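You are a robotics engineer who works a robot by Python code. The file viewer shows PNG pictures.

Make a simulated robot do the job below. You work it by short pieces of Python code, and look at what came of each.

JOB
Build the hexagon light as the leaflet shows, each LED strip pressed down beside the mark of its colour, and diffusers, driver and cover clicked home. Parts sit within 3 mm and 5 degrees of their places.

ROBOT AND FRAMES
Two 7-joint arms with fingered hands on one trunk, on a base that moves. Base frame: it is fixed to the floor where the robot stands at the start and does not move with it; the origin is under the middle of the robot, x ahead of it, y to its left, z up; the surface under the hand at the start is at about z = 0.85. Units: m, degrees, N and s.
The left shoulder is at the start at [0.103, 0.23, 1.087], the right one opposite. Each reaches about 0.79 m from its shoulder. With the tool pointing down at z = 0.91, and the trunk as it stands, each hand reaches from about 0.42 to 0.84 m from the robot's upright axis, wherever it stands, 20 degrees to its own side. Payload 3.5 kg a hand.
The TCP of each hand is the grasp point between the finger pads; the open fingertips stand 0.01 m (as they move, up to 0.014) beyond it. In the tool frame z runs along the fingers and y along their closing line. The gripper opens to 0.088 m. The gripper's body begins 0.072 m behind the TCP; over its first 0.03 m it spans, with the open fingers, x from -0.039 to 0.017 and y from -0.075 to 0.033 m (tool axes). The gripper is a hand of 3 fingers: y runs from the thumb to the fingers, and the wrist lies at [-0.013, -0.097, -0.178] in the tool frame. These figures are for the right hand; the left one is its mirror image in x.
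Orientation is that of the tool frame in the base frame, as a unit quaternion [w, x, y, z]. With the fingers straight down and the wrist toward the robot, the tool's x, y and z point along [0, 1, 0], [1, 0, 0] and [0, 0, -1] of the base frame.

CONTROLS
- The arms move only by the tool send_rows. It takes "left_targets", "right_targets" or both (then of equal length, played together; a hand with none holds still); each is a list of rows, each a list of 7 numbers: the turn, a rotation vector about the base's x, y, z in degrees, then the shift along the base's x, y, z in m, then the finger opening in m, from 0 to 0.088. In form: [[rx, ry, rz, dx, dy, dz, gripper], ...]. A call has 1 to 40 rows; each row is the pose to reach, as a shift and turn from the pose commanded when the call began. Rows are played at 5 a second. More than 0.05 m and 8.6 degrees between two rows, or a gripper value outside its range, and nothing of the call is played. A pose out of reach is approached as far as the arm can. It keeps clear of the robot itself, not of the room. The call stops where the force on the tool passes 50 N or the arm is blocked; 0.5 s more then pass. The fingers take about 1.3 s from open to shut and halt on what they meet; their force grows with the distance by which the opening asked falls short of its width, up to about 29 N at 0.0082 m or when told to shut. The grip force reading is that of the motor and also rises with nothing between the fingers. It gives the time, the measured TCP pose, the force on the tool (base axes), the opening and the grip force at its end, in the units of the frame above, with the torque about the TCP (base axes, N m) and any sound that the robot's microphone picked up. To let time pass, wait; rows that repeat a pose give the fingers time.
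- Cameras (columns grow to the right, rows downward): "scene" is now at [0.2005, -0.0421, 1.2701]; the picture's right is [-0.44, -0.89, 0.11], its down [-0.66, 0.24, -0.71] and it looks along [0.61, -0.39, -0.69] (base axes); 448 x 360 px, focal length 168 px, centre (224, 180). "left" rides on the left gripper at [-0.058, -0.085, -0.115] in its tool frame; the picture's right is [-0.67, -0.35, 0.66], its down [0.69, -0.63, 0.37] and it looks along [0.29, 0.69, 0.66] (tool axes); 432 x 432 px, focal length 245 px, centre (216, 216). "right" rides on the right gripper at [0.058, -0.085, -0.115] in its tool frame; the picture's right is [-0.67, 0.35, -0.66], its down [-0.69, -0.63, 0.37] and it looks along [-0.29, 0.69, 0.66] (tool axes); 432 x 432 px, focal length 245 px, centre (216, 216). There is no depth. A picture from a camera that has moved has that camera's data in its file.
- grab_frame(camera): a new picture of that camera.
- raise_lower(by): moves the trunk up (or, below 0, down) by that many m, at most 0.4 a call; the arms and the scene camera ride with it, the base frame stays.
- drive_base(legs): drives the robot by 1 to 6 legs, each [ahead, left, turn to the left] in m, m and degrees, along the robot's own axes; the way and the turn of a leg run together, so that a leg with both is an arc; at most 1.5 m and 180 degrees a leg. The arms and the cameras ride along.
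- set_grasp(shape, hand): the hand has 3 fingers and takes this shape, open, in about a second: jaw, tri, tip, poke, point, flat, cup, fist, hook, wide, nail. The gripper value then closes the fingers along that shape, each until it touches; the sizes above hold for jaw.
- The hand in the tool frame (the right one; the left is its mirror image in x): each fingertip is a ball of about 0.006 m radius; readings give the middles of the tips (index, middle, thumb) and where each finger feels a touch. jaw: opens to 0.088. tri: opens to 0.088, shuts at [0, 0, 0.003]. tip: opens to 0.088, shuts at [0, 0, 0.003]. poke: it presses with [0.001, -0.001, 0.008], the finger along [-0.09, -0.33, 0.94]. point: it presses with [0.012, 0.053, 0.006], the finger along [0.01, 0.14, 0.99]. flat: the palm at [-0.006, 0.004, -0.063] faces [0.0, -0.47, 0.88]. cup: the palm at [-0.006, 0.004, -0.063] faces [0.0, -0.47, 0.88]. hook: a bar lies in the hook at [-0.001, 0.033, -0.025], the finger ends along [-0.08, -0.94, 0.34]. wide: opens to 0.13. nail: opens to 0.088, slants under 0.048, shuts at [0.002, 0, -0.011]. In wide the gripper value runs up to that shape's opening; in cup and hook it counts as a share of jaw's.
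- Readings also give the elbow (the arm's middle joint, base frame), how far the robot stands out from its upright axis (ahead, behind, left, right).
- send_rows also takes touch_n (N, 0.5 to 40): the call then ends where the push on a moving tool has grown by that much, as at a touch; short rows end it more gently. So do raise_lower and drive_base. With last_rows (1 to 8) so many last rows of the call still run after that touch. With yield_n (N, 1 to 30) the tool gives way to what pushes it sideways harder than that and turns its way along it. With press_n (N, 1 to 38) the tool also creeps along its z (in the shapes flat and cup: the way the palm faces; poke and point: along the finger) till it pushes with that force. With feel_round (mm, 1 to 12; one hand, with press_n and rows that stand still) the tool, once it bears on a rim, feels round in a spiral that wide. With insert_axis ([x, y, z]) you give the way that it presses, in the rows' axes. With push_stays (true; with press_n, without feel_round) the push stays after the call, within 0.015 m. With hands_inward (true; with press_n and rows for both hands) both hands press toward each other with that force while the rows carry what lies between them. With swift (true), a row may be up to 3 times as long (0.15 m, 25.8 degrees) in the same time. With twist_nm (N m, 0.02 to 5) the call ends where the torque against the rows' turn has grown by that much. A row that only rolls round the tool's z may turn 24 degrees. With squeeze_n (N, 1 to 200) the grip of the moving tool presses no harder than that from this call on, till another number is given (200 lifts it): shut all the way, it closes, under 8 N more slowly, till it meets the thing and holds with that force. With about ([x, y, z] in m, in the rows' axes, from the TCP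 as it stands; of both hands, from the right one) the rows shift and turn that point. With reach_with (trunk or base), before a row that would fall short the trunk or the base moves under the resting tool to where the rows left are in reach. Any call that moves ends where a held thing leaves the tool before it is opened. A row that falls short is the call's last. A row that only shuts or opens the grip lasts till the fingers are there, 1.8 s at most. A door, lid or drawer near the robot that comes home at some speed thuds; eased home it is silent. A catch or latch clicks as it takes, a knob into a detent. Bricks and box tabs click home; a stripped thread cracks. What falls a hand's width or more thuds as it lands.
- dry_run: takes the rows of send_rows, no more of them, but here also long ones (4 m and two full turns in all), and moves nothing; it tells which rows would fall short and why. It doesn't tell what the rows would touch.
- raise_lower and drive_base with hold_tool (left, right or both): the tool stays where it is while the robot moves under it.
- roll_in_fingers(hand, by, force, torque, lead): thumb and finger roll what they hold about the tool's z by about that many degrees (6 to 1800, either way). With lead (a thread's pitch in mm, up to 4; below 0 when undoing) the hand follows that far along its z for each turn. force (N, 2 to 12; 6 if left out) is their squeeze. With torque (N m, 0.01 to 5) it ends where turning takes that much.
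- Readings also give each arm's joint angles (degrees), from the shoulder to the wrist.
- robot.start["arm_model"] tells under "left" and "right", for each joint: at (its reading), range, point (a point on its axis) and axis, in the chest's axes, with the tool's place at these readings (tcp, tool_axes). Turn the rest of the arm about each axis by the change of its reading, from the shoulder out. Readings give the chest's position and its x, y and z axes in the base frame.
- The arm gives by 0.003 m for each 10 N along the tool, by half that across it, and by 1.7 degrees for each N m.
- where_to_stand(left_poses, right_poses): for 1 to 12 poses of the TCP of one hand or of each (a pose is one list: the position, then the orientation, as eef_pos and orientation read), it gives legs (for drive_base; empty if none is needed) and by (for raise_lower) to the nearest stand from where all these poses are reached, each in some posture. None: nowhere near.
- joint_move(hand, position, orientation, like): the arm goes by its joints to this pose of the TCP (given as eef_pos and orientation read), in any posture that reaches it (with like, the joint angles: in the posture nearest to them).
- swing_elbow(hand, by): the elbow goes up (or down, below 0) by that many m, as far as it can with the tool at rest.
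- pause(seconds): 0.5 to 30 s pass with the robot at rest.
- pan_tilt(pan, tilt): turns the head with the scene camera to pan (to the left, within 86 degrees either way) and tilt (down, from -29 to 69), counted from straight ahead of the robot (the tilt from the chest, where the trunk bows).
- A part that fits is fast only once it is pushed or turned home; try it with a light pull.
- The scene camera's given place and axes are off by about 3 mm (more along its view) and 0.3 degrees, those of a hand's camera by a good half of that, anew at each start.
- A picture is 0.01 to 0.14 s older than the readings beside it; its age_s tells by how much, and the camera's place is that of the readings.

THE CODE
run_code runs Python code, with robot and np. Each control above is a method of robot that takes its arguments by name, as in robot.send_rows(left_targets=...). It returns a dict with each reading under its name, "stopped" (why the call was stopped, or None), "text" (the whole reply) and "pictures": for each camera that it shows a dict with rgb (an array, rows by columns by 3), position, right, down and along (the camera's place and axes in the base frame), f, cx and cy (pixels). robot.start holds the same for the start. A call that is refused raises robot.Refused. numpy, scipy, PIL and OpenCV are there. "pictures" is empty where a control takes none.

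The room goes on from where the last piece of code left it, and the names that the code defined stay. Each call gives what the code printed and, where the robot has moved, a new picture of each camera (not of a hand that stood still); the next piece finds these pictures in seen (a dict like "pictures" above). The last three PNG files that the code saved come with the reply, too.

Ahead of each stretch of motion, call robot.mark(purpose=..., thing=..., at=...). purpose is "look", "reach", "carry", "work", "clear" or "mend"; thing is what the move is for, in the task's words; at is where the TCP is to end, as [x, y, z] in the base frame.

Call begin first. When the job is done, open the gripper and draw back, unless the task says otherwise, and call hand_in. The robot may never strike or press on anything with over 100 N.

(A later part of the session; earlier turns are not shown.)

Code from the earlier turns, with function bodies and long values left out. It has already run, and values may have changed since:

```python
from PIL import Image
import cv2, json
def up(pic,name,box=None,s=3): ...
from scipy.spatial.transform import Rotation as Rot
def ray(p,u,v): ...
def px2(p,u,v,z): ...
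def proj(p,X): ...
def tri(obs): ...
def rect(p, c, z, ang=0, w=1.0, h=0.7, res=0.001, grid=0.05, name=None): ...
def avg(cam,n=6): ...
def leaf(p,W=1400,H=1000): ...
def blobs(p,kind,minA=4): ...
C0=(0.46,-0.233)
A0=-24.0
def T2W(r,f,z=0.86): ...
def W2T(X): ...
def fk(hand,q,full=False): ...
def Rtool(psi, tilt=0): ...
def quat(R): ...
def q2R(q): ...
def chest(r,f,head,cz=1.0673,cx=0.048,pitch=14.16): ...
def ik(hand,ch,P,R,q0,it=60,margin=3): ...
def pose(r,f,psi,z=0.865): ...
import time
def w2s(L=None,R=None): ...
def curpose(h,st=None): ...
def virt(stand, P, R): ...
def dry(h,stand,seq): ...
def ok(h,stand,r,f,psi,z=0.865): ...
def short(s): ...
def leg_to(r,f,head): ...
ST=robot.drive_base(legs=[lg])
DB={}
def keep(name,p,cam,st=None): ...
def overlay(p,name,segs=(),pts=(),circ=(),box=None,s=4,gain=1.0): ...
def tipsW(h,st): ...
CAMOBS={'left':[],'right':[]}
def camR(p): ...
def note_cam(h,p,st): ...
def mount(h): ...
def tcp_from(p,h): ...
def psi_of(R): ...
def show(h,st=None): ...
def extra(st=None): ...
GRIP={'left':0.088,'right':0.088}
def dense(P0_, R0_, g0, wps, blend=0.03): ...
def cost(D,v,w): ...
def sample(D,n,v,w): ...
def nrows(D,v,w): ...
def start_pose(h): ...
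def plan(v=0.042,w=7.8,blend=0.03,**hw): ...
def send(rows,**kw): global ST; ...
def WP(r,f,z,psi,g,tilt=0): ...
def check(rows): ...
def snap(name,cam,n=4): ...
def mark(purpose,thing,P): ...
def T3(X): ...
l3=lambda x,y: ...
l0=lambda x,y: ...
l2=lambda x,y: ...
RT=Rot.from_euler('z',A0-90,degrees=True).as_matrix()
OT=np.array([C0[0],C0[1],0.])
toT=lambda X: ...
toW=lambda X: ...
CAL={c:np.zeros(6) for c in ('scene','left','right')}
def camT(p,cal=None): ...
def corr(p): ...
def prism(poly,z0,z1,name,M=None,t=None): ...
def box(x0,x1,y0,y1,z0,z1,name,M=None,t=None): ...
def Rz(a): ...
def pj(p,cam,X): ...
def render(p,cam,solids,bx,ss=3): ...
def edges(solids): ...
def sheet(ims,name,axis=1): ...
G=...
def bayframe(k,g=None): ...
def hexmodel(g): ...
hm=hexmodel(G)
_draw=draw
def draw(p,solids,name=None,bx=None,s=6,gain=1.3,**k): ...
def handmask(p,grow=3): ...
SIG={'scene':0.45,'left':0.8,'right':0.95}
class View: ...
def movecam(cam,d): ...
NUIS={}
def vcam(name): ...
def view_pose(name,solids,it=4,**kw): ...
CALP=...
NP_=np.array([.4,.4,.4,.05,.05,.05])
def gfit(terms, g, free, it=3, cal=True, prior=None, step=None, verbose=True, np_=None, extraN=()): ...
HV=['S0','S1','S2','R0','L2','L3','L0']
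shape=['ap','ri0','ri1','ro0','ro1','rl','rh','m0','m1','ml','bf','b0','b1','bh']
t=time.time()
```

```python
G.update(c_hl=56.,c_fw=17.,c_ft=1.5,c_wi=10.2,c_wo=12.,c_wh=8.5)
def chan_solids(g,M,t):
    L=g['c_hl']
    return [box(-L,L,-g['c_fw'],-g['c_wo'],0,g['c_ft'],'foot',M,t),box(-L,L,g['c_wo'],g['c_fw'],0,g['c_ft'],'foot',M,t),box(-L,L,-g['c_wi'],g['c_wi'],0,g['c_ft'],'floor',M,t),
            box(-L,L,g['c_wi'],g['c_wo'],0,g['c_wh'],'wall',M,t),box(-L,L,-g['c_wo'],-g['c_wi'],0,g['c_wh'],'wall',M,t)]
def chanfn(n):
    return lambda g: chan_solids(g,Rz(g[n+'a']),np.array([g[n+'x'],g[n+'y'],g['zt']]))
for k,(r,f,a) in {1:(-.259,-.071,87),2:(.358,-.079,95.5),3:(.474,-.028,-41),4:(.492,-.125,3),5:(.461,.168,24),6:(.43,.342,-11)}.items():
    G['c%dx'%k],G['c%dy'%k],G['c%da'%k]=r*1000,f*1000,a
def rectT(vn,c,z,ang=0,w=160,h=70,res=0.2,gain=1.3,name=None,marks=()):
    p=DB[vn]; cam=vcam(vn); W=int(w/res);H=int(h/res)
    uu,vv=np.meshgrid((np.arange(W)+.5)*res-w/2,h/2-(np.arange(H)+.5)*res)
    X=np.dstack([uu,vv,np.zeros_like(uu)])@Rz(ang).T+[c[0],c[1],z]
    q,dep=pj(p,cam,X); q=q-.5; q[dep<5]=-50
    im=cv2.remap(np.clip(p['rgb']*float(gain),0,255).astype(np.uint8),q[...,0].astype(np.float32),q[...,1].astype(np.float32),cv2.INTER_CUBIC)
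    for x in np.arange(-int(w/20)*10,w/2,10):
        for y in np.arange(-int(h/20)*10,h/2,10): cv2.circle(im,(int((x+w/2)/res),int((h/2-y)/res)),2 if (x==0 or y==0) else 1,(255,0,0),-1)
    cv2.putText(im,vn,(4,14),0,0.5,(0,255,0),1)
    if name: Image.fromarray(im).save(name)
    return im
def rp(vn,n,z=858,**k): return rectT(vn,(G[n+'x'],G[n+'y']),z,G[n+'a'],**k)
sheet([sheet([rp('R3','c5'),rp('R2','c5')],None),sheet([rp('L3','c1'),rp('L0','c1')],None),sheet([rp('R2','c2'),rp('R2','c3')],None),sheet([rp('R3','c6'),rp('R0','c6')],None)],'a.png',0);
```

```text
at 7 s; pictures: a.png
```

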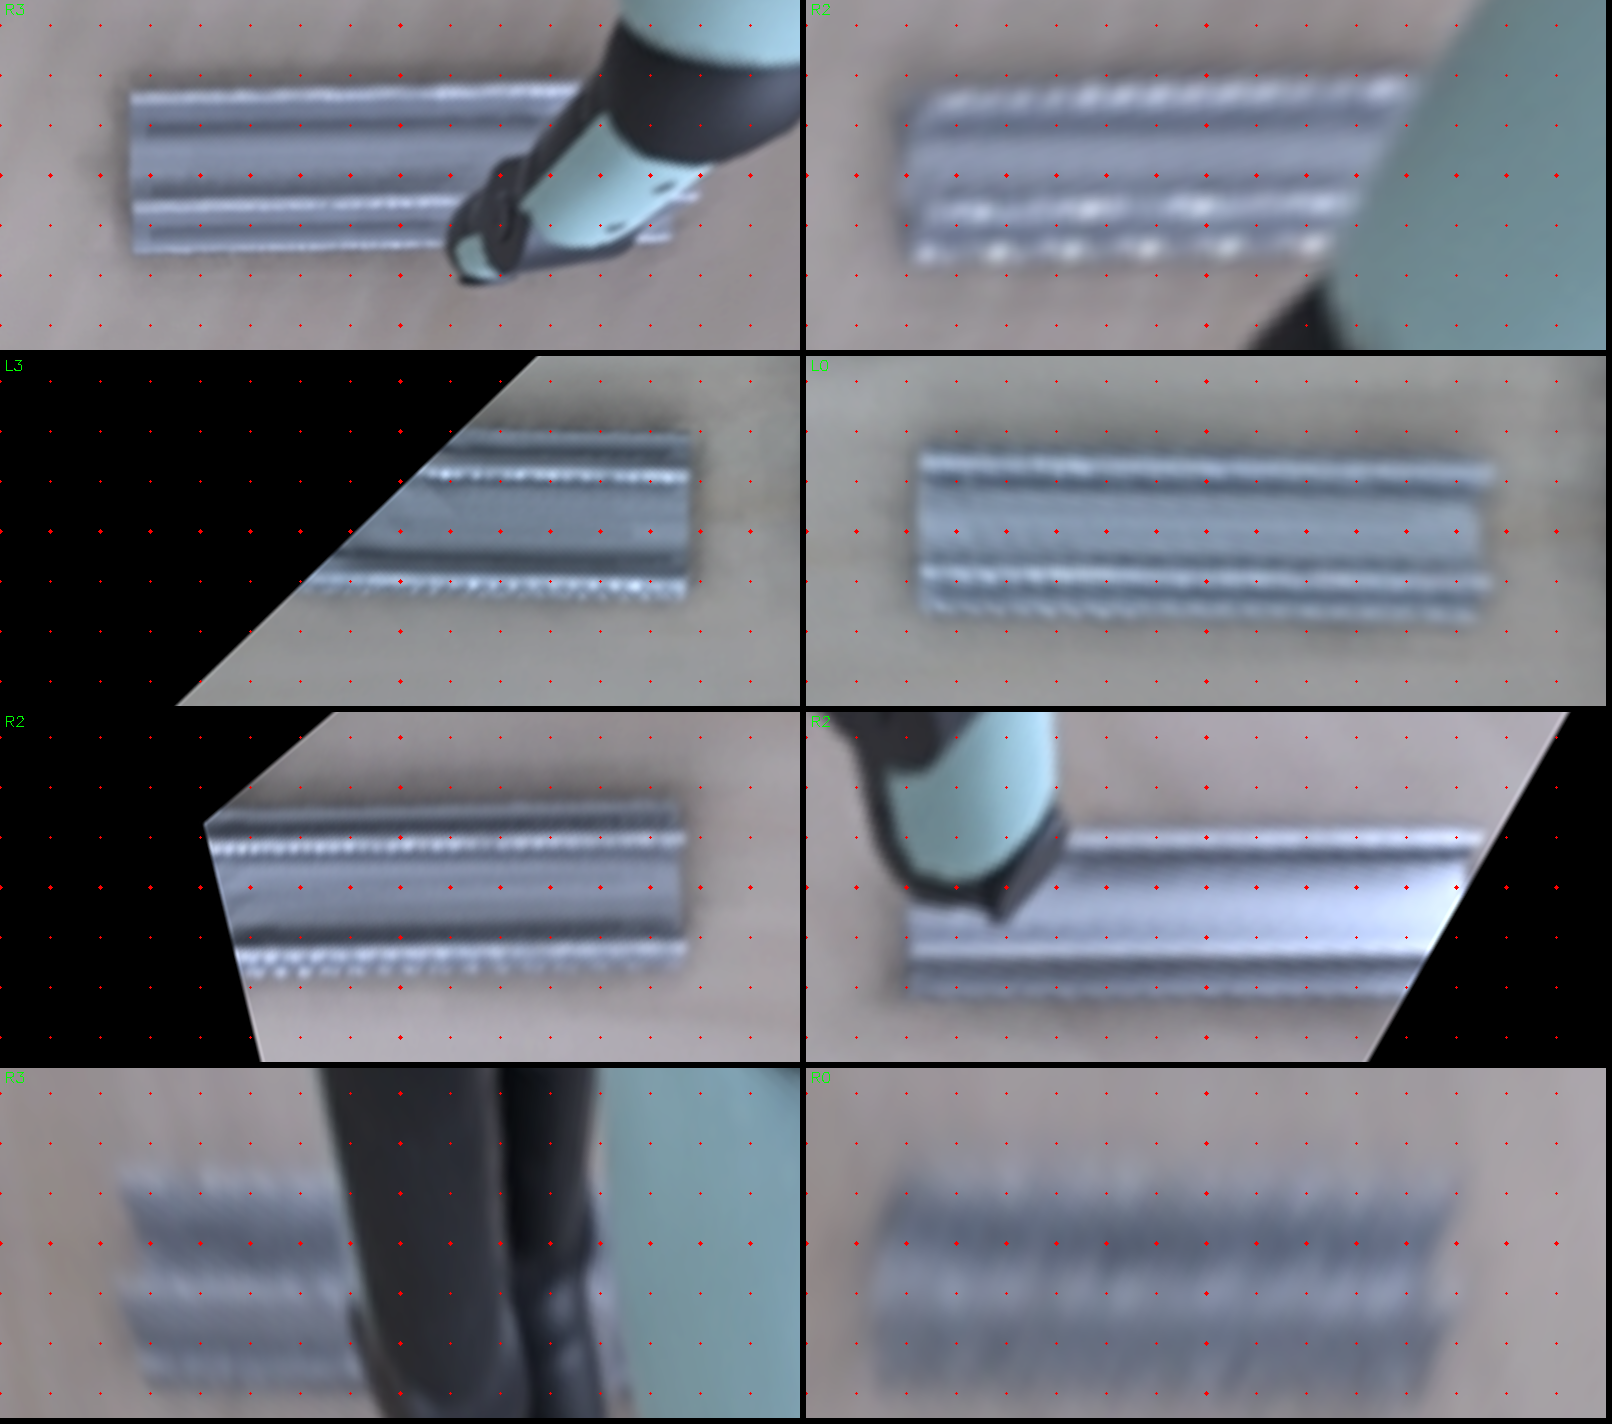

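```python
def nudge(n,dx,dy,da):
    d=Rz(G[n+'a'])@[dx,dy,0]; G[n+'x']+=d[0];G[n+'y']+=d[1];G[n+'a']+=da
nudge('c5',3,5.5,1);nudge('c1',0.5,1,-0.8);nudge('c2',0,-2,1.2);nudge('c3',-2,-1.5,0);nudge('c6',-5,3,0)
G.update(c_hl=56.8,c_wi=10.2,c_wo=11.6,c_fw=16.)
cs=['c_hl','c_fw','c_ft','c_wi','c_wo','c_wh']
CV={'c5':['R3','R2','S2','R0'],'c1':['L3','L0','S2'],'c2':['R2','S2','S0'],'c3':['R2','S2','S0'],'c6':['R3','R0','S2'],'c4':['S2','S0']}
def cterms(CV,sh=()): return [(v,chanfn(n),[n+'x',n+'y',n+'a','zt']+list(sh),dict(pad=3)) for n in CV for v in CV[n]]
STEP={'ha':.15}; STEP.update({'%s%da'%(c,k):.3 for c in 'cds' for k in range(7)})
pk=lambda ns:[n+c for n in ns for c in 'xya']
t=time.time()
gfit(cterms(CV),G,pk(CV),it=4,cal=False,step=STEP,np_=NP_*0.01,verbose=0)
for n in ('L0','L2','L3','R0','S0','S1','S2'): NUIS[n]=np.zeros(6)
gfit([(n,hexmodel,['hx','hy','ha','hp','zt']+shape,{}) for n in HV]+cterms(CV,cs),G,['hx','hy','ha','hp','zt']+shape+cs+pk(CV),it=4,step=STEP,verbose=2)
print(time.time()-t)
def dv(vn,sol,name=None,**k): return draw(DB[vn],sol,name,cam=vcam(vn),**k)
sheet([dv('R3',chanfn('c5')(G),s=6),dv('L3',chanfn('c1')(G),s=6,bx=(345,170,432,280))],'a.png');
```

```text
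hx=-2.02(0.11) hy=-0.62(0.10) ha=-0.02(0.02) hp=11.55(0.16) zt=848.72(0.17) ap=157.44(0.07) ri0=102.56(0.06) ri1=106.03(0.06) ro0=142.17(0.08) ro1=147.16(0.08) rl=44.76(0.08) rh=3.14(0.09) m0=148.75(0.08) m1=156.20(0.07) ml=22.23(0.06) bf=57.95(0.05) b0=112.47(0.09) b1=146.81(0.08) bh=12.63(0.09) c_hl=57.06(0.19) c_fw=15.78(0.08) c_ft=2.34(0.24) c_wi=9.61(0.05) c_wo=12.09(0.07) c_wh=9.05(0.19) c5x=461.48(0.32) c5y=174.60(0.23) c5a=25.49(0.09) c1x=-261.14(0.16) c1y=-70.45(0.30) c1a=85.86(0.07) c2x=359.87(0.22) c2y=-78.08(0.42) c2a=96.86(0.07) c3x=472.13(0.34) c3y=-27.86(0.31) c3a=-40.16(0.10) c6x=427.29(0.47) c6y=344.24(0.40) c6a=-12.23(0.26) c4x=491.40(0.39) c4y=-122.64(0.25) c4a=3.70(0.12)
rms ['S0 5.7', 'S1 5.3', 'S2 4.6', 'R0 2.3', 'L2 2.4', 'L3 4.2', 'L0 3.4', 'R3 6.7', 'R2 6.7', 'S2 13.3', 'R0 5.7', 'L3 7.4', 'L0 6.0', 'S2 13.2', 'R2 7.7', 'S2 18.2', 'S0 11.9', 'R2 6.9', 'S2 15.1', 'S0 9.9', 'R3 3.7', 'R0 2.9', 'S2 8.3', 'S2 15.4', 'S0 16.0'] last step 0.27
scene [-0.82  1.14  1.89 -0.22 -0.17 -0.02] [0.27 0.26 0.29 0.03 0.03 0.03]
left [ 2.37  0.5   2.52 -0.08 -0.08 -0.17] [0.28 0.27 0.3  0.04 0.04 0.04]
right [-0.06 -0.64  1.57  0.15 -0.05 -0.32] [0.29 0.29 0.32 0.04 0.04 0.04]
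L0 [-0.11  0.08  0.06 -0.04 -0.01  0.04]
L2 [-0.21 -0.08  0.2   0.01  0.01 -0.  ]
L3 [ 0.54  0.04 -0.16  0.02 -0.   -0.06]
R0 [ 0.5   0.48 -0.27 -0.04  0.05  0.11]
R2 [-0.07 -0.46 -0.1   0.04 -0.02 -0.11]
R3 [-0.44 -0.08  0.43  0.02 -0.04 -0.02]
S0 [-0.32  0.   -0.53 -0.04 -0.02 -0.03]
S1 [ 0.38 -0.21  0.09 -0.02  0.02  0.04]
S2 [-0.08  0.24  0.46  0.06  0.   -0.01]
67.66642880439758
at 7 s; pictures: a.png
```

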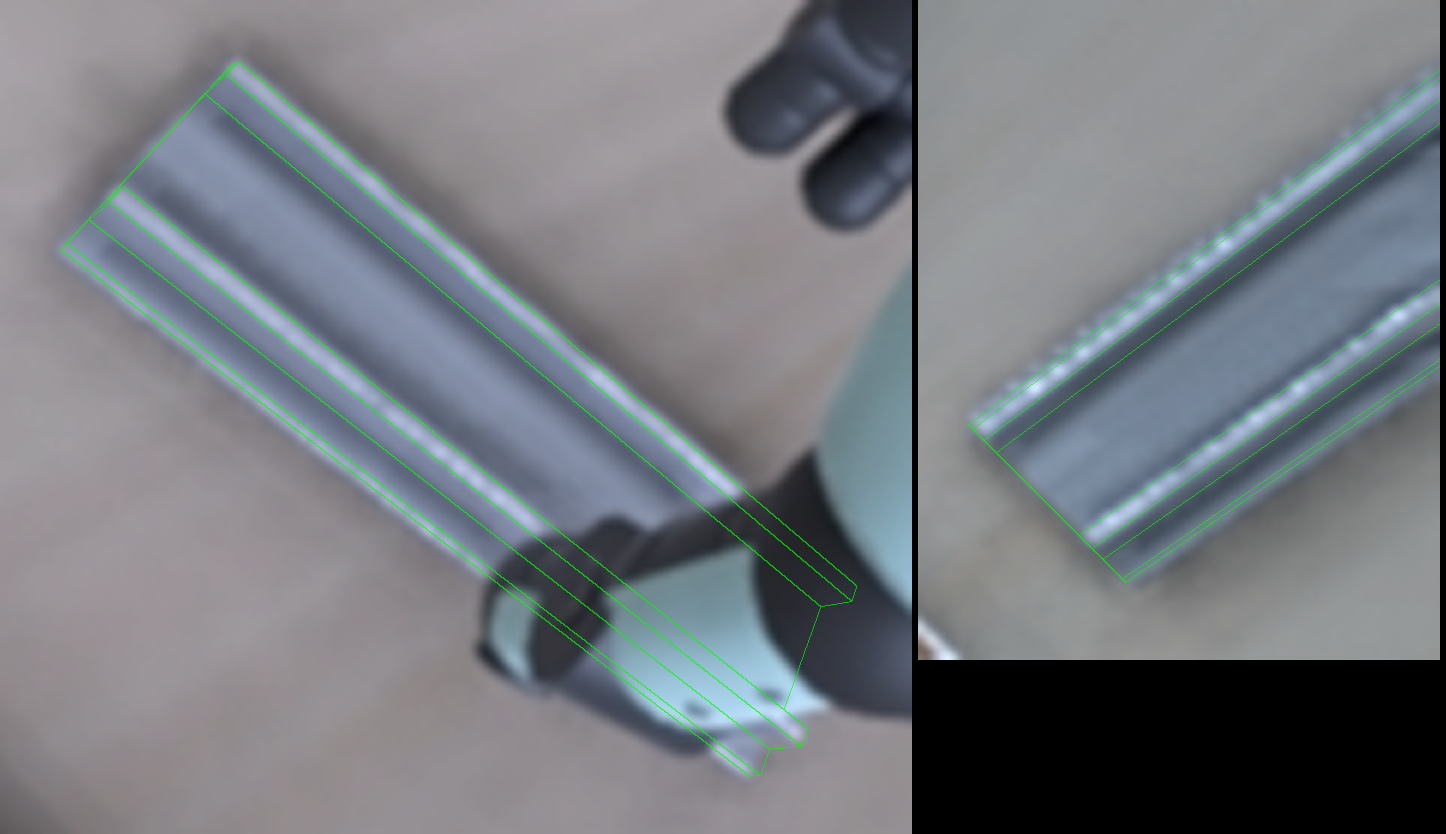

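```python
print(DB['S2']['position'],DB['S3']['position'],Rot.from_matrix(camR(DB['S2']).T@camR(DB['S3'])).as_rotvec(degrees=True))
for n in ('S2','S3'):
    print(n,DB[n]['st']['robot x, y, heading'],DB[n]['st']['chest position'],view_pose(n,hexmodel(G),it=3)[0].round(2))
MIR=np.diag([-1.,1,1])
def mount(h):
    ts=[];Rs=[]
    for hh in CAMOBS:
        seen_=set()
        for t_,R_ in CAMOBS[hh]:
            key=tuple(t_.round(5))
            if key in seen_: continue
            seen_.add(key)
            ts.append(t_ if hh==h else MIR@t_); Rs.append(R_ if hh==h else MIR@R_@MIR)
    t_=np.mean(ts,0); nom=np.array([0.058 if h=='right' else -0.058,-0.085,-0.115]); w=len(ts)/(len(ts)+10)
    return nom+np.clip(w*(t_-nom),-.0005,.0005),Rot.from_matrix(Rs).mean().as_matrix()
print(mount('right'))
def tcpT(vn):
    p=DB[vn]; P,R=tcp_from(p,p['cam']); return toT(P),RT.T@R
for n in ('R0','R2','R3','L0','L2','L3'):
    P,R=tcpT(n); Pr,Rr=curpose(DB[n]['cam'],DB[n]['st']); print(n,P.round(1),toT(Pr).round(1),R[:,2].round(4),'%.2f'%psi_of(RT@R))
o=robot.grab_frame(camera='right'); print(o['text'])
```

```text
[ 0.2768 -0.1577  1.2443] [ 0.2778 -0.1573  1.244 ] [-0.0499  0.0261 -0.0192]
S2 [0.1066, -0.0755, -24.5] [0.1471, -0.0943, 1.0673] [-0.17  0.04  0.96 -0.   -0.    0.05]
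S3 [0.1066, -0.0754, -24.5] [0.1473, -0.0935, 1.0672] [-0.38  0.11  0.65 -0.01 -0.    0.02]
(array([ 0.0581, -0.0852, -0.1152]), array([[-0.6699, -0.685 , -0.2863],
       [ 0.3473, -0.6299,  0.6947],
       [-0.6562,  0.366 ,  0.6599]]))
R0 [ 126.2  -18.3 1081.2] [ 126.6  -16.8 1080. ] [-0.0012 -0.0024 -1.    ] 24.04
R2 [ 343.4    0.  1080.4] [ 343.4    2.1 1080.2] [-0.0029 -0.0028 -1.    ] -0.34
R3 [459.6 166.6 908.2] [461.6 166.2 908.2] [-0.0002 -0.0008 -1.    ] 23.94
L0 [-252.4 -106.9 1141.3] [-252.6 -107.  1140.9] [ 0.0001 -0.001  -1.    ] 23.95
L2 [ -40.1   76.4 1140.4] [ -38.3   76.7 1141.1] [-0.0013 -0.0024 -1.    ] -0.39
L3 [-257.1   49.6  992.3] [-257.9   49.9  991. ] [ 0.0005  0.0029 -1.    ] -92.96
taken
at 7 s; pictures: none, as the robot has not moved
```

```python
def show(h,st=None):
    st=st or ST; P,R=curpose(h,st)
    try: Pc,Rc=start_pose(h)
    except Exception as e: Pc,Rc=P,R
    print(h,'cam',toT(Pc).round(1),'rd',toT(P).round(1),'psi %.2f'%psi_of(Rc),'zax',np.degrees((RT.T@Rc)[:2,2]).round(2),'w',st[h+'_width'],'ff',st[h+'_finger_force'],'F',(RT.T@np.array(st[h+'_wrist_force'])).round(1),'Tq',(RT.T@np.array(st[h+'_torque'])).round(2),'q',np.round(st[h+'_joint angles']).astype(int).tolist(),'stop',st['stopped'],'t',st['time_s'])
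def extra(st=None):
    st=st or ST; base=set(robot.start.keys()); e={k:v for k,v in st.items() if k not in base and 'allow a turn' not in k}
    if e: print('   ',e)
    for h in ('left','right'):
        if h in st.get('pictures',{}): note_cam(h,st['pictures'][h],st)
def W_(x,y,z,psi,g,tilt=0,roll=0):
    return (toW([x,y,z]),Rtool(psi,tilt)@Rot.from_euler('y',roll,degrees=True).as_matrix(),g)
def rel(h,ds,g=None):
    # rows of pure shifts (table axes, mm)
    g=GRIP[h] if g is None else g
    return {h+'_targets':[[0.,0.,0.]+[float(v) for v in RT@np.array(d,float)/1000]+[float(g)] for d in ds]}
def dz(h,zs,g=None): return rel(h,[(0,0,z) for z in zs],g)
def tips(h): 
    P,R=start_pose(h); return np.array([toT(P+R@np.array(t)) for t in ST[h+'_fingertips']]).round(1)
x,y,a=G['c5x'],G['c5y'],G['c5a']
mark('reach','channel',toW([x,y,861]))
rows=plan(v=0.015,right=[W_(x,y,880,a,0.04),W_(x,y,864,a,0.038)],blend=0.01)
send(rows); print(ST['right_fingertips'],tips('right'))
R4=snap('R4','right')
send(dz('right',[-1.5,-3,-4,-5,-6,-7,-8]),touch_n=2.5); print(ST['right_fingertips'],tips('right')); print(ST['text'])
R5=snap('R5','right')
sheet([dv('R4',chanfn('c5')(G),s=5),dv('R5',chanfn('c5')(G),s=5)],'a.png');
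```

```text
right cam [462.9 173.6 862.9] rd [462.3 174.3 864.2] psi 25.36 zax [-0.09  0.19] w 0.0376 ff 0.0 F [-0.3  0.1  0.4] Tq [ 0.   -0.03 -0.03] q [48, 91, -38, 85, 122, -57, -8] stop None t 8.8
[[0.0051, 0.0236, 0.0033], [-0.0095, 0.0251, 0.0031], [-0.0001, -0.0249, 0.002]] [[448.2 192.8 859.7]
 [460.7 200.4 859.9]
 [473.6 151.2 860.8]]
right cam [461.3 173.7 860.6] rd [461.8 174.7 860.4] psi 25.51 zax [-0.14  0.18] w 0.0385 ff 0.1 F [0.1 1.7 0.3] Tq [ 0.02 -0.01 -0.01] q [48, 90, -38, 85, 122, -57, -9] stop stopped in row 5 (right hand): the force on the tool changed by as much as was asked; the commanded pose now lies on the row's line, as far along as the tool got t 10.4
    {'stopped in row 5 (right hand)': "the force on the tool changed by as much as was asked; the commanded pose now lies on the row's line, as far along as the tool got"}
[[0.0056, 0.0245, 0.0032], [-0.0095, 0.0251, 0.0031], [0.0001, -0.0262, 0.0021]] [[445.7 193.4 857.5]
 [459.  200.4 857.6]
 [472.5 150.  858.4]]
time_s: 10.4
left_eef_pos: [0.6106, -0.0178, 0.9909]
left_orientation: [0.001, 0.972, -0.233, 0.001]
left_wrist_force: [0.0, -0.7, -0.2]
left_torque: [0.0, -0.02, 0.03]
left_width: 0.0515
left_finger_force: 0.1
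left_shape: jaw
left_fingertips: [[-0.0052, 0.0324, 0.0034], [0.0083, 0.0322, 0.0029], [0.0003, -0.0337, 0.0016]]
left_joint angles: [67.1, 90.8, -34.4, 110.4, 159.0, -94.3, -24.2]
left_elbow: [0.5169, 0.3044, 1.1063]
right_eef_pos: [0.4318, -0.7259, 0.8604]
right_orientation: [0.001, 0.698, 0.716, 0.001]
right_wrist_force: [1.5, -0.8, 0.3]
right_torque: [-0.02, -0.01, -0.01]
right_width: 0.0385
right_finger_force: 0.1
right_shape: jaw
right_fingertips: [[0.0056, 0.0245, 0.0032], [-0.0095, 0.0251, 0.0031], [0.0001, -0.0262, 0.0021]]
right_joint angles: [47.6, 90.3, -37.9, 85.1, 122.0, -56.6, -8.6]
right_elbow: [0.0658, -0.6331, 1.0718]
right joints allow a turn about the tool's z of: [120.0, -80.0]
trunk travel left (down, up): [-0.15, 0.305]
robot x, y, heading: [0.1066, -0.0754, -24.5]
stands out: [0.623, 0.263, 0.579, 0.592]
chest position: [0.1474, -0.0935, 1.0671]
chest axes: [[0.883, -0.4001, -0.2455], [0.4128, 0.9108, 0.0004], [0.2235, -0.1017, 0.9694]]
head pan, tilt: [-3.0, 50.0]
stopped in row 5 (right hand): the force on the tool changed by as much as was asked; the commanded pose now lies on the row's line, as far along as the tool got
at 10 s; pictures: scene, right, a.png
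```

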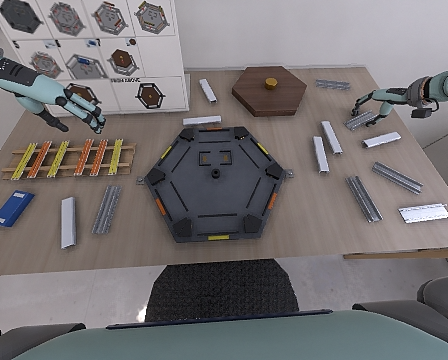

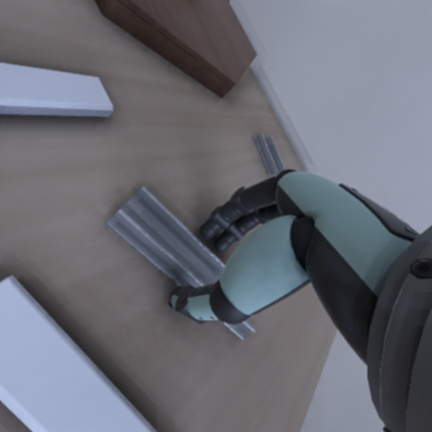

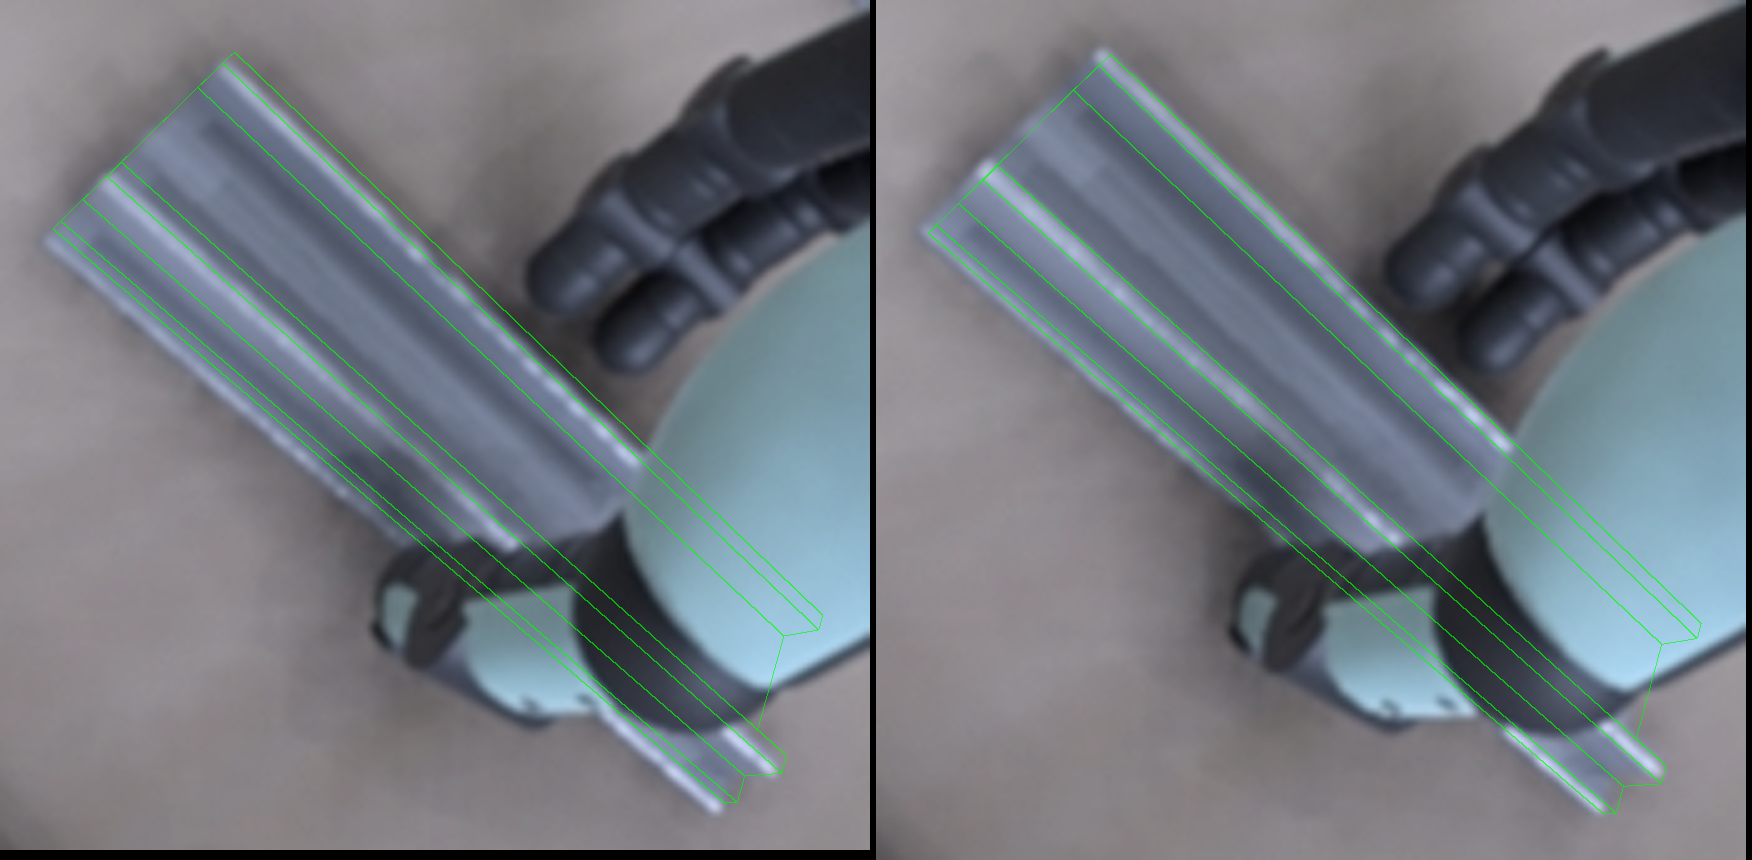

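```python
NP_=np.array([.7,.7,.7,.07,.07,.07])
CV['c5']=['R3','R2','S2','R0','R4','R5']
HV=['S0','S1','S2','R0','L2','L3','L0']
G['zt']=849.5;G['hp']=10.8;G['c_wh']=8.3;G['c_ft']=1.6
gfit([(n,hexmodel,['hx','hy','ha','hp','zt'],{}) for n in HV]+cterms(CV,cs),G,['hx','hy','ha','hp','zt']+cs+pk(CV),it=4,step=STEP,verbose=2,prior={'zt':(850,.5)})
def tcpV(vn):
    # TCP by the fitted camera pose
    p=DB[vn]; h=p['cam']; t_,Rm=mount(h); c=CAL[h]; o,R=vcam(vn)
    Rn=R@Rot.from_rotvec(c[3:],degrees=True).as_matrix().T; on=o-Rn@c[:3]; Rt=Rn@Rm.T
    return on-Rt@t_*1000,Rt
for n in ('R4','R5'):
    P,R=tcpV(n); print(n,P.round(2),(Rz(G['c5a']).T@(P-[G['c5x'],G['c5y'],G['zt']])).round(2))
sheet([dv('R5',chanfn('c5')(G),s=8,plain=True),dv('R5',chanfn('c5')(G),s=8)],'a.png',0);
```

```text
hx=-1.56(0.11) hy=-0.58(0.09) ha=0.01(0.02) hp=11.86(0.12) zt=848.87(0.14) c_hl=56.93(0.15) c_fw=15.93(0.07) c_ft=3.16(0.18) c_wi=9.63(0.04) c_wo=12.09(0.05) c_wh=9.19(0.16) c5x=461.16(0.19) c5y=174.67(0.20) c5a=25.57(0.07) c1x=-260.71(0.14) c1y=-71.00(0.31) c1a=85.90(0.07) c2x=359.83(0.22) c2y=-77.75(0.42) c2a=96.97(0.07) c3x=472.39(0.37) c3y=-27.43(0.34) c3a=-40.02(0.09) c6x=427.23(0.49) c6y=343.36(0.44) c6a=-12.18(0.25) c4x=490.96(0.37) c4y=-122.53(0.22) c4a=3.89(0.10)
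rms ['S0 5.4', 'S1 5.3', 'S2 4.6', 'R0 2.3', 'L2 2.4', 'L3 4.1', 'L0 3.5', 'R3 6.5', 'R2 6.6', 'S2 13.7', 'R0 5.7', 'R4 6.7', 'R5 5.4', 'L3 7.4', 'L0 6.1', 'S2 12.8', 'R2 7.8', 'S2 18.0', 'S0 12.5', 'R2 6.9', 'S2 14.9', 'S0 9.8', 'R3 3.6', 'R0 2.9', 'S2 8.5', 'S2 14.9', 'S0 14.3'] last step 0.28
scene [-0.59  1.23  2.04 -0.22 -0.15 -0.03] [0.42 0.41 0.42 0.04 0.04 0.04]
left [ 2.31  0.29  2.01 -0.07 -0.11 -0.2 ] [0.42 0.41 0.44 0.05 0.05 0.04]
right [-0.2  -0.95  1.61  0.12 -0.01 -0.44] [0.36 0.35 0.39 0.05 0.05 0.05]
L0 [ 0.13  0.14 -0.1  -0.06 -0.    0.05]
L2 [-0.07  0.14  0.1   0.05  0.01 -0.02]
L3 [ 0.61 -0.2   0.25 -0.   -0.02 -0.07]
R0 [ 0.9   0.73 -0.71 -0.03  0.06  0.19]
R2 [-0.25 -1.4  -0.56  0.05 -0.01 -0.2 ]
R3 [-0.64 -0.47  0.5   0.02 -0.06 -0.04]
R4 [-0.52  0.46 -0.58  0.01 -0.01 -0.05]
R5 [ 0.46  0.4   1.56 -0.04  0.01  0.02]
S0 [-0.42  0.51 -0.22 -0.01 -0.03 -0.03]
S1 [ 0.35 -0.37 -0.3  -0.03  0.03  0.03]
S2 [ 0.02 -0.04  0.58  0.04 -0.02 -0.01]
R4 [463.03 172.85 862.81] [ 0.9  -2.45 13.94]
R5 [461.92 175.06 859.73] [ 0.85  0.03 10.86]
at 10 s; pictures: none, as the robot has not moved
```

View /workdir/runs/start0/a.png

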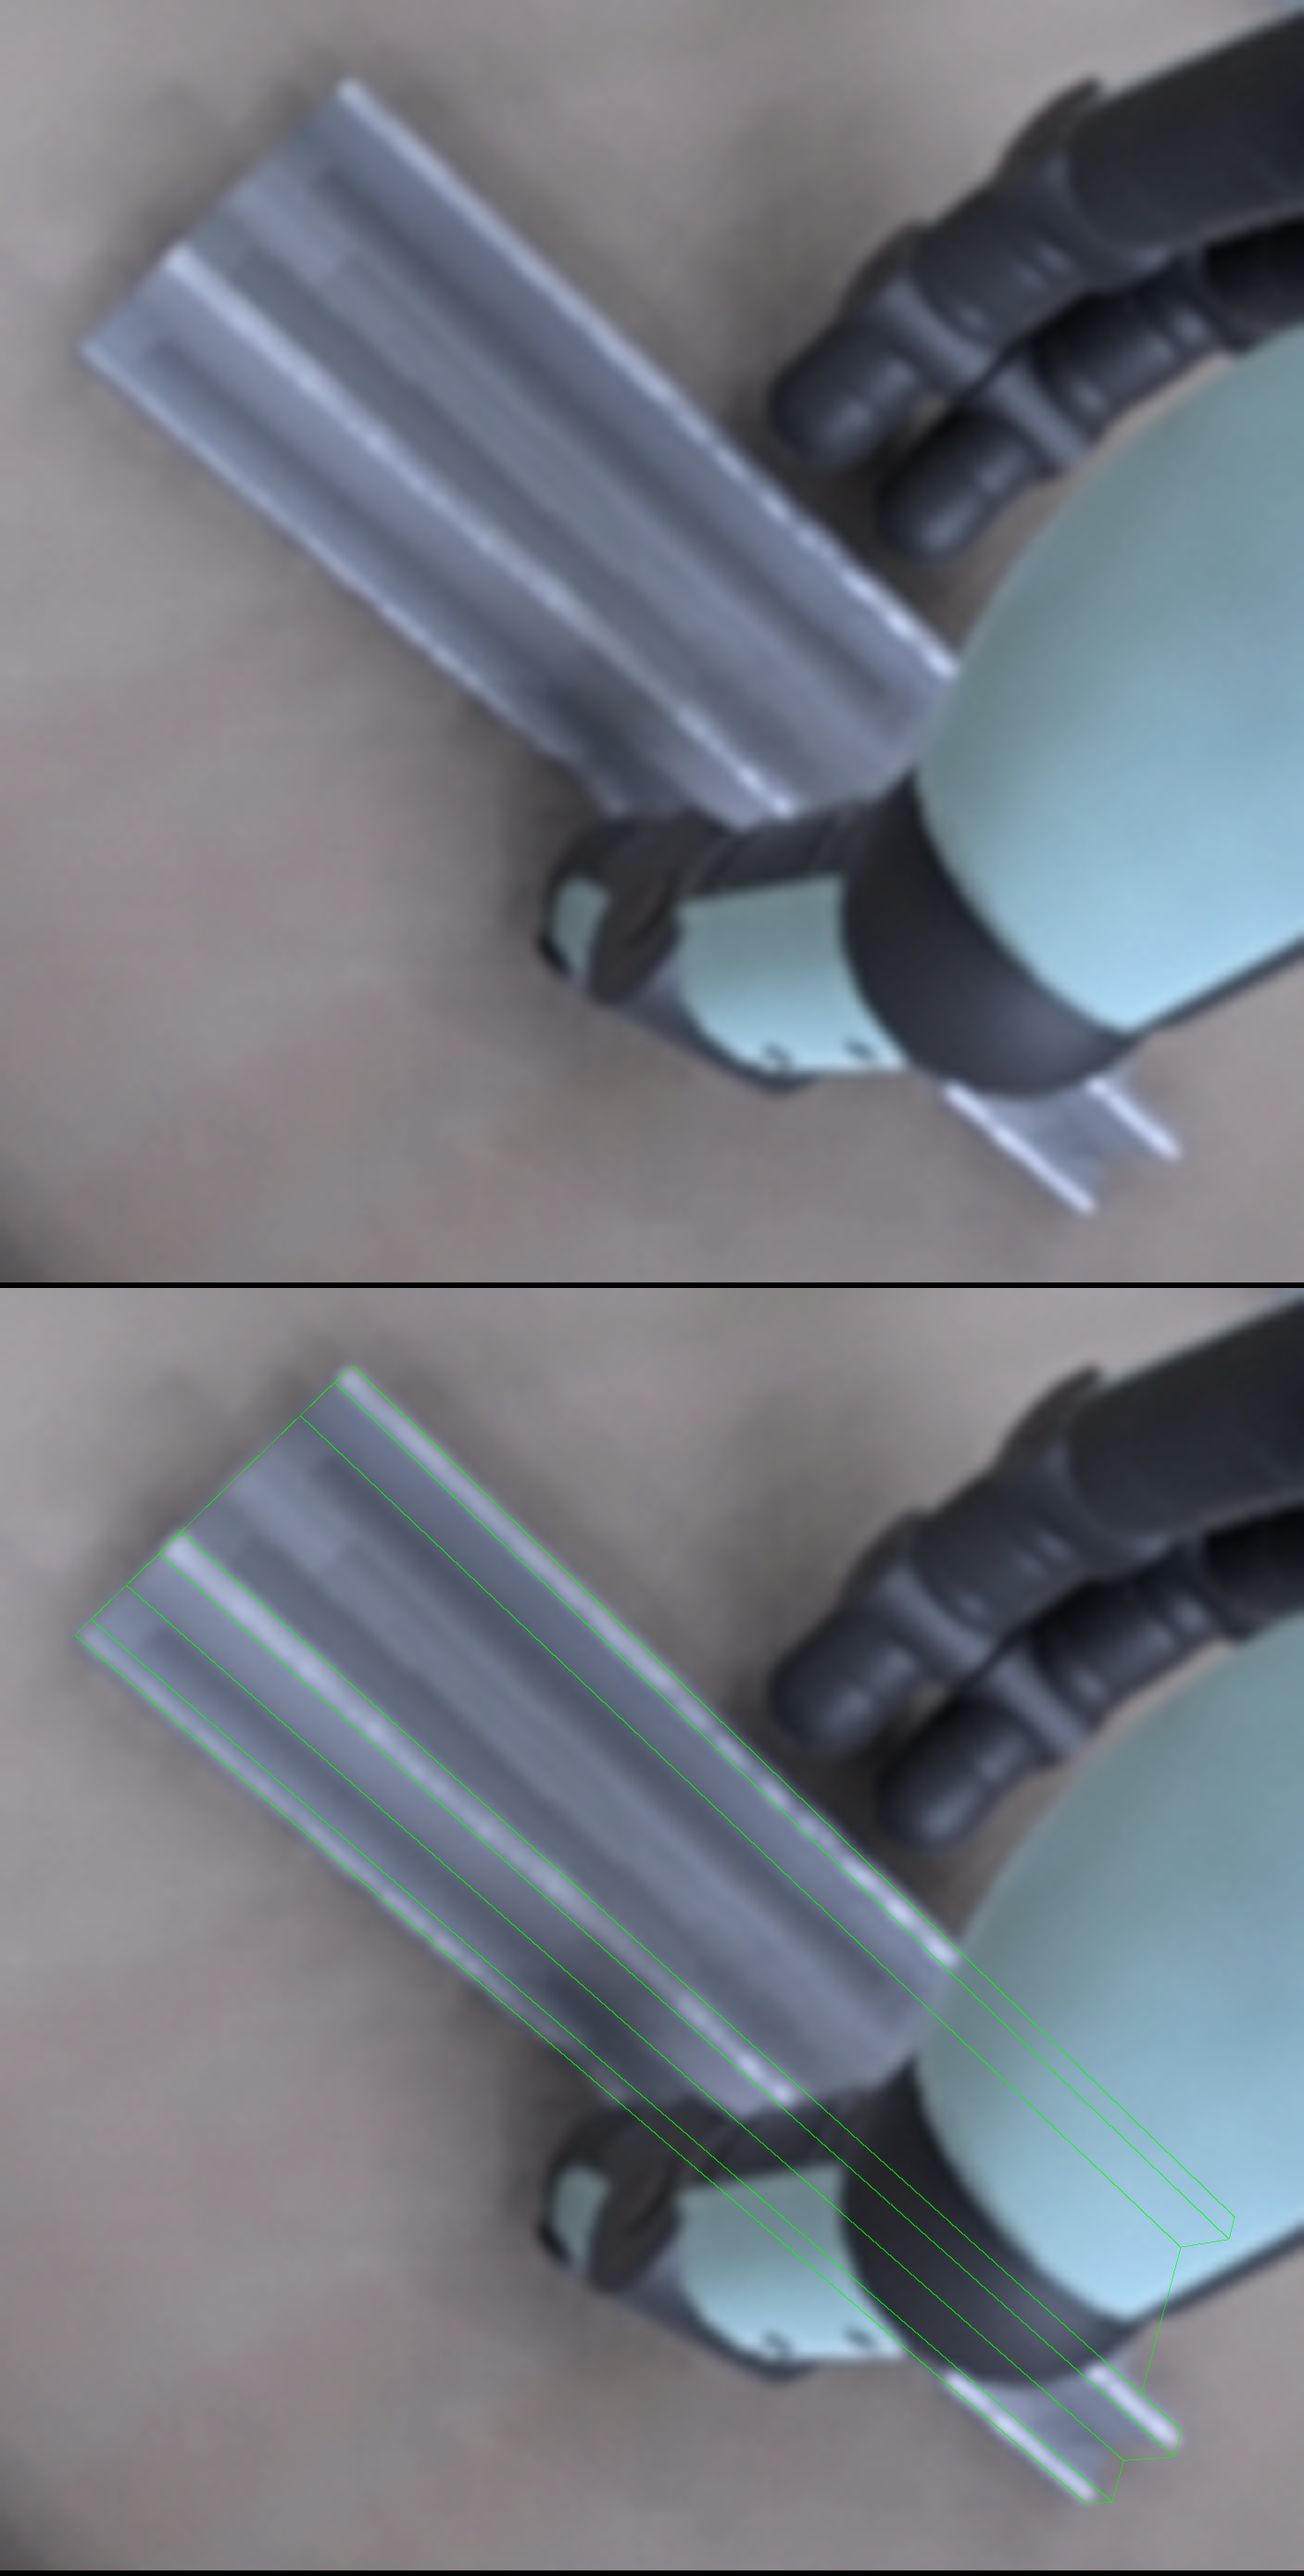

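```python
def touchinfo(h):
    print('   tips',ST[h+'_fingertips'],[l for l in ST['text'].split('\n') if 'touch' in l or 'sound' in l or 'heard' in l])
def gz(h,seq): return {h+'_targets':[[0.,0.,0.,0.,0.,z/1000,float(g)] for z,g in seq]}
send(gz('right',[(1.9,0.034),(1.9,0.0)]),squeeze_n=8); touchinfo('right')
R6=snap('R6','right')
dv('R6',chanfn('c5')(G),'a.png',s=6);
```

```text
right cam [461.4 173.5 861.9] rd [463.9 175.3 862.2] psi 25.45 zax [-0.07  0.25] w 0.0208 ff 8.0 F [ 0.4 -0.2  0.2] Tq [ 0.04 -0.    0.02] q [48, 90, -38, 85, 122, -57, -8] stop None t 11.8
    {'right_touch': [[0.0054, 0.0111, 0.0043], [-0.0081, 0.0105, 0.0037], [0.0, -0.0131, 0.0026]]}
   tips [[0.0047, 0.0147, 0.0027], [-0.0088, 0.0152, 0.0033], [0.0001, -0.0179, 0.0023]] ['right_touch: [[0.0054, 0.0111, 0.0043], [-0.0081, 0.0105, 0.0037], [0.0, -0.0131, 0.0026]]']
at 12 s; pictures: scene, right, a.png
```

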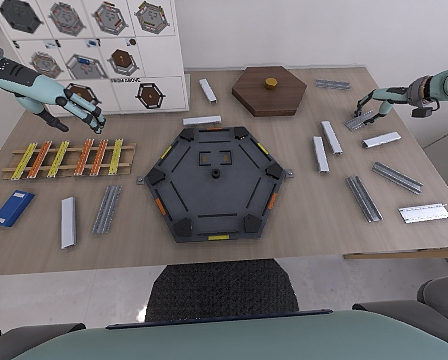

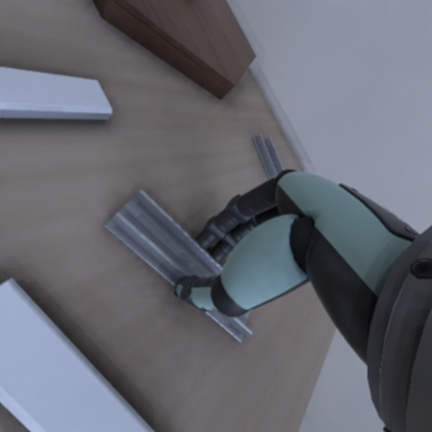

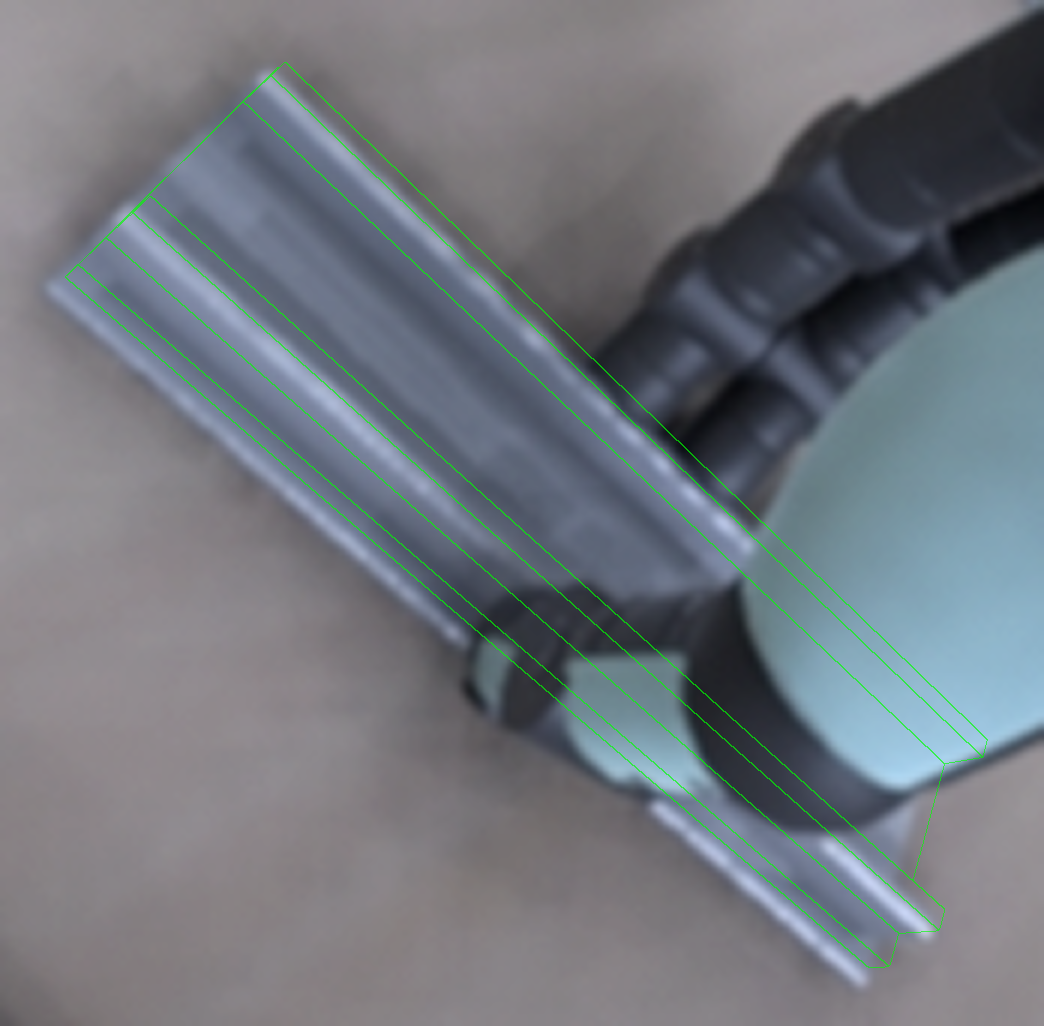

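```python
G.update(c_ft=1.6,c_wi=10.3,c_wo=12.0)
def bayc(k):
    M,t=bayframe(k); return M@[0,124.3,0]+t
def here(h):
    P,R=start_pose(h); return toT(P),psi_of(R)
P,a=here('right'); b=bayc(5); print(b)
rows=plan(right=[W_(P[0],P[1],925,a,0),W_(b[0],b[1],925,60,0),W_(b[0],b[1],892,60,0)],blend=0.03)
o=check(rows)
if 'every row' in o['text']:
    mark('carry','channel',toW([b[0],b[1],873.5]))
    send(rows); touchinfo('right')
    R7=snap('R7','right');L7=snap('L7','left');S7=snap('S7','scene')
    dv('R7',hexmodel(G),'a.png',s=3,gain=1.6,bx=(0,0,432,432));up(L7,'b.png',(150,120,330,300),s=6)
```

```text
[-109.2151   61.5557  860.7326]
18 rows; every row is in reach
right cam [162.8 115.  925.3] rd [163.2 116.4 924.8] psi 43.95 zax [ 0.42 -0.13] w 0.0045 ff 0.0 F [-0.3  0.2  0.1] Tq [-0.02  0.02  0.01] q [74, 73, -46, 121, 101, -76, 43] stop stopped in row 11 (right hand): the held thing left the tool; the commanded pose is now the measured one t 14.4
    {'stopped in row 11 (right hand)': 'the held thing left the tool; the commanded pose is now the measured one'}
   tips [[0.0049, 0.0084, 0.0032], [-0.008, 0.0083, 0.0031], [0.0003, -0.0091, 0.0034]] []
at 14 s; pictures: scene, right, a.png, b.png
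```

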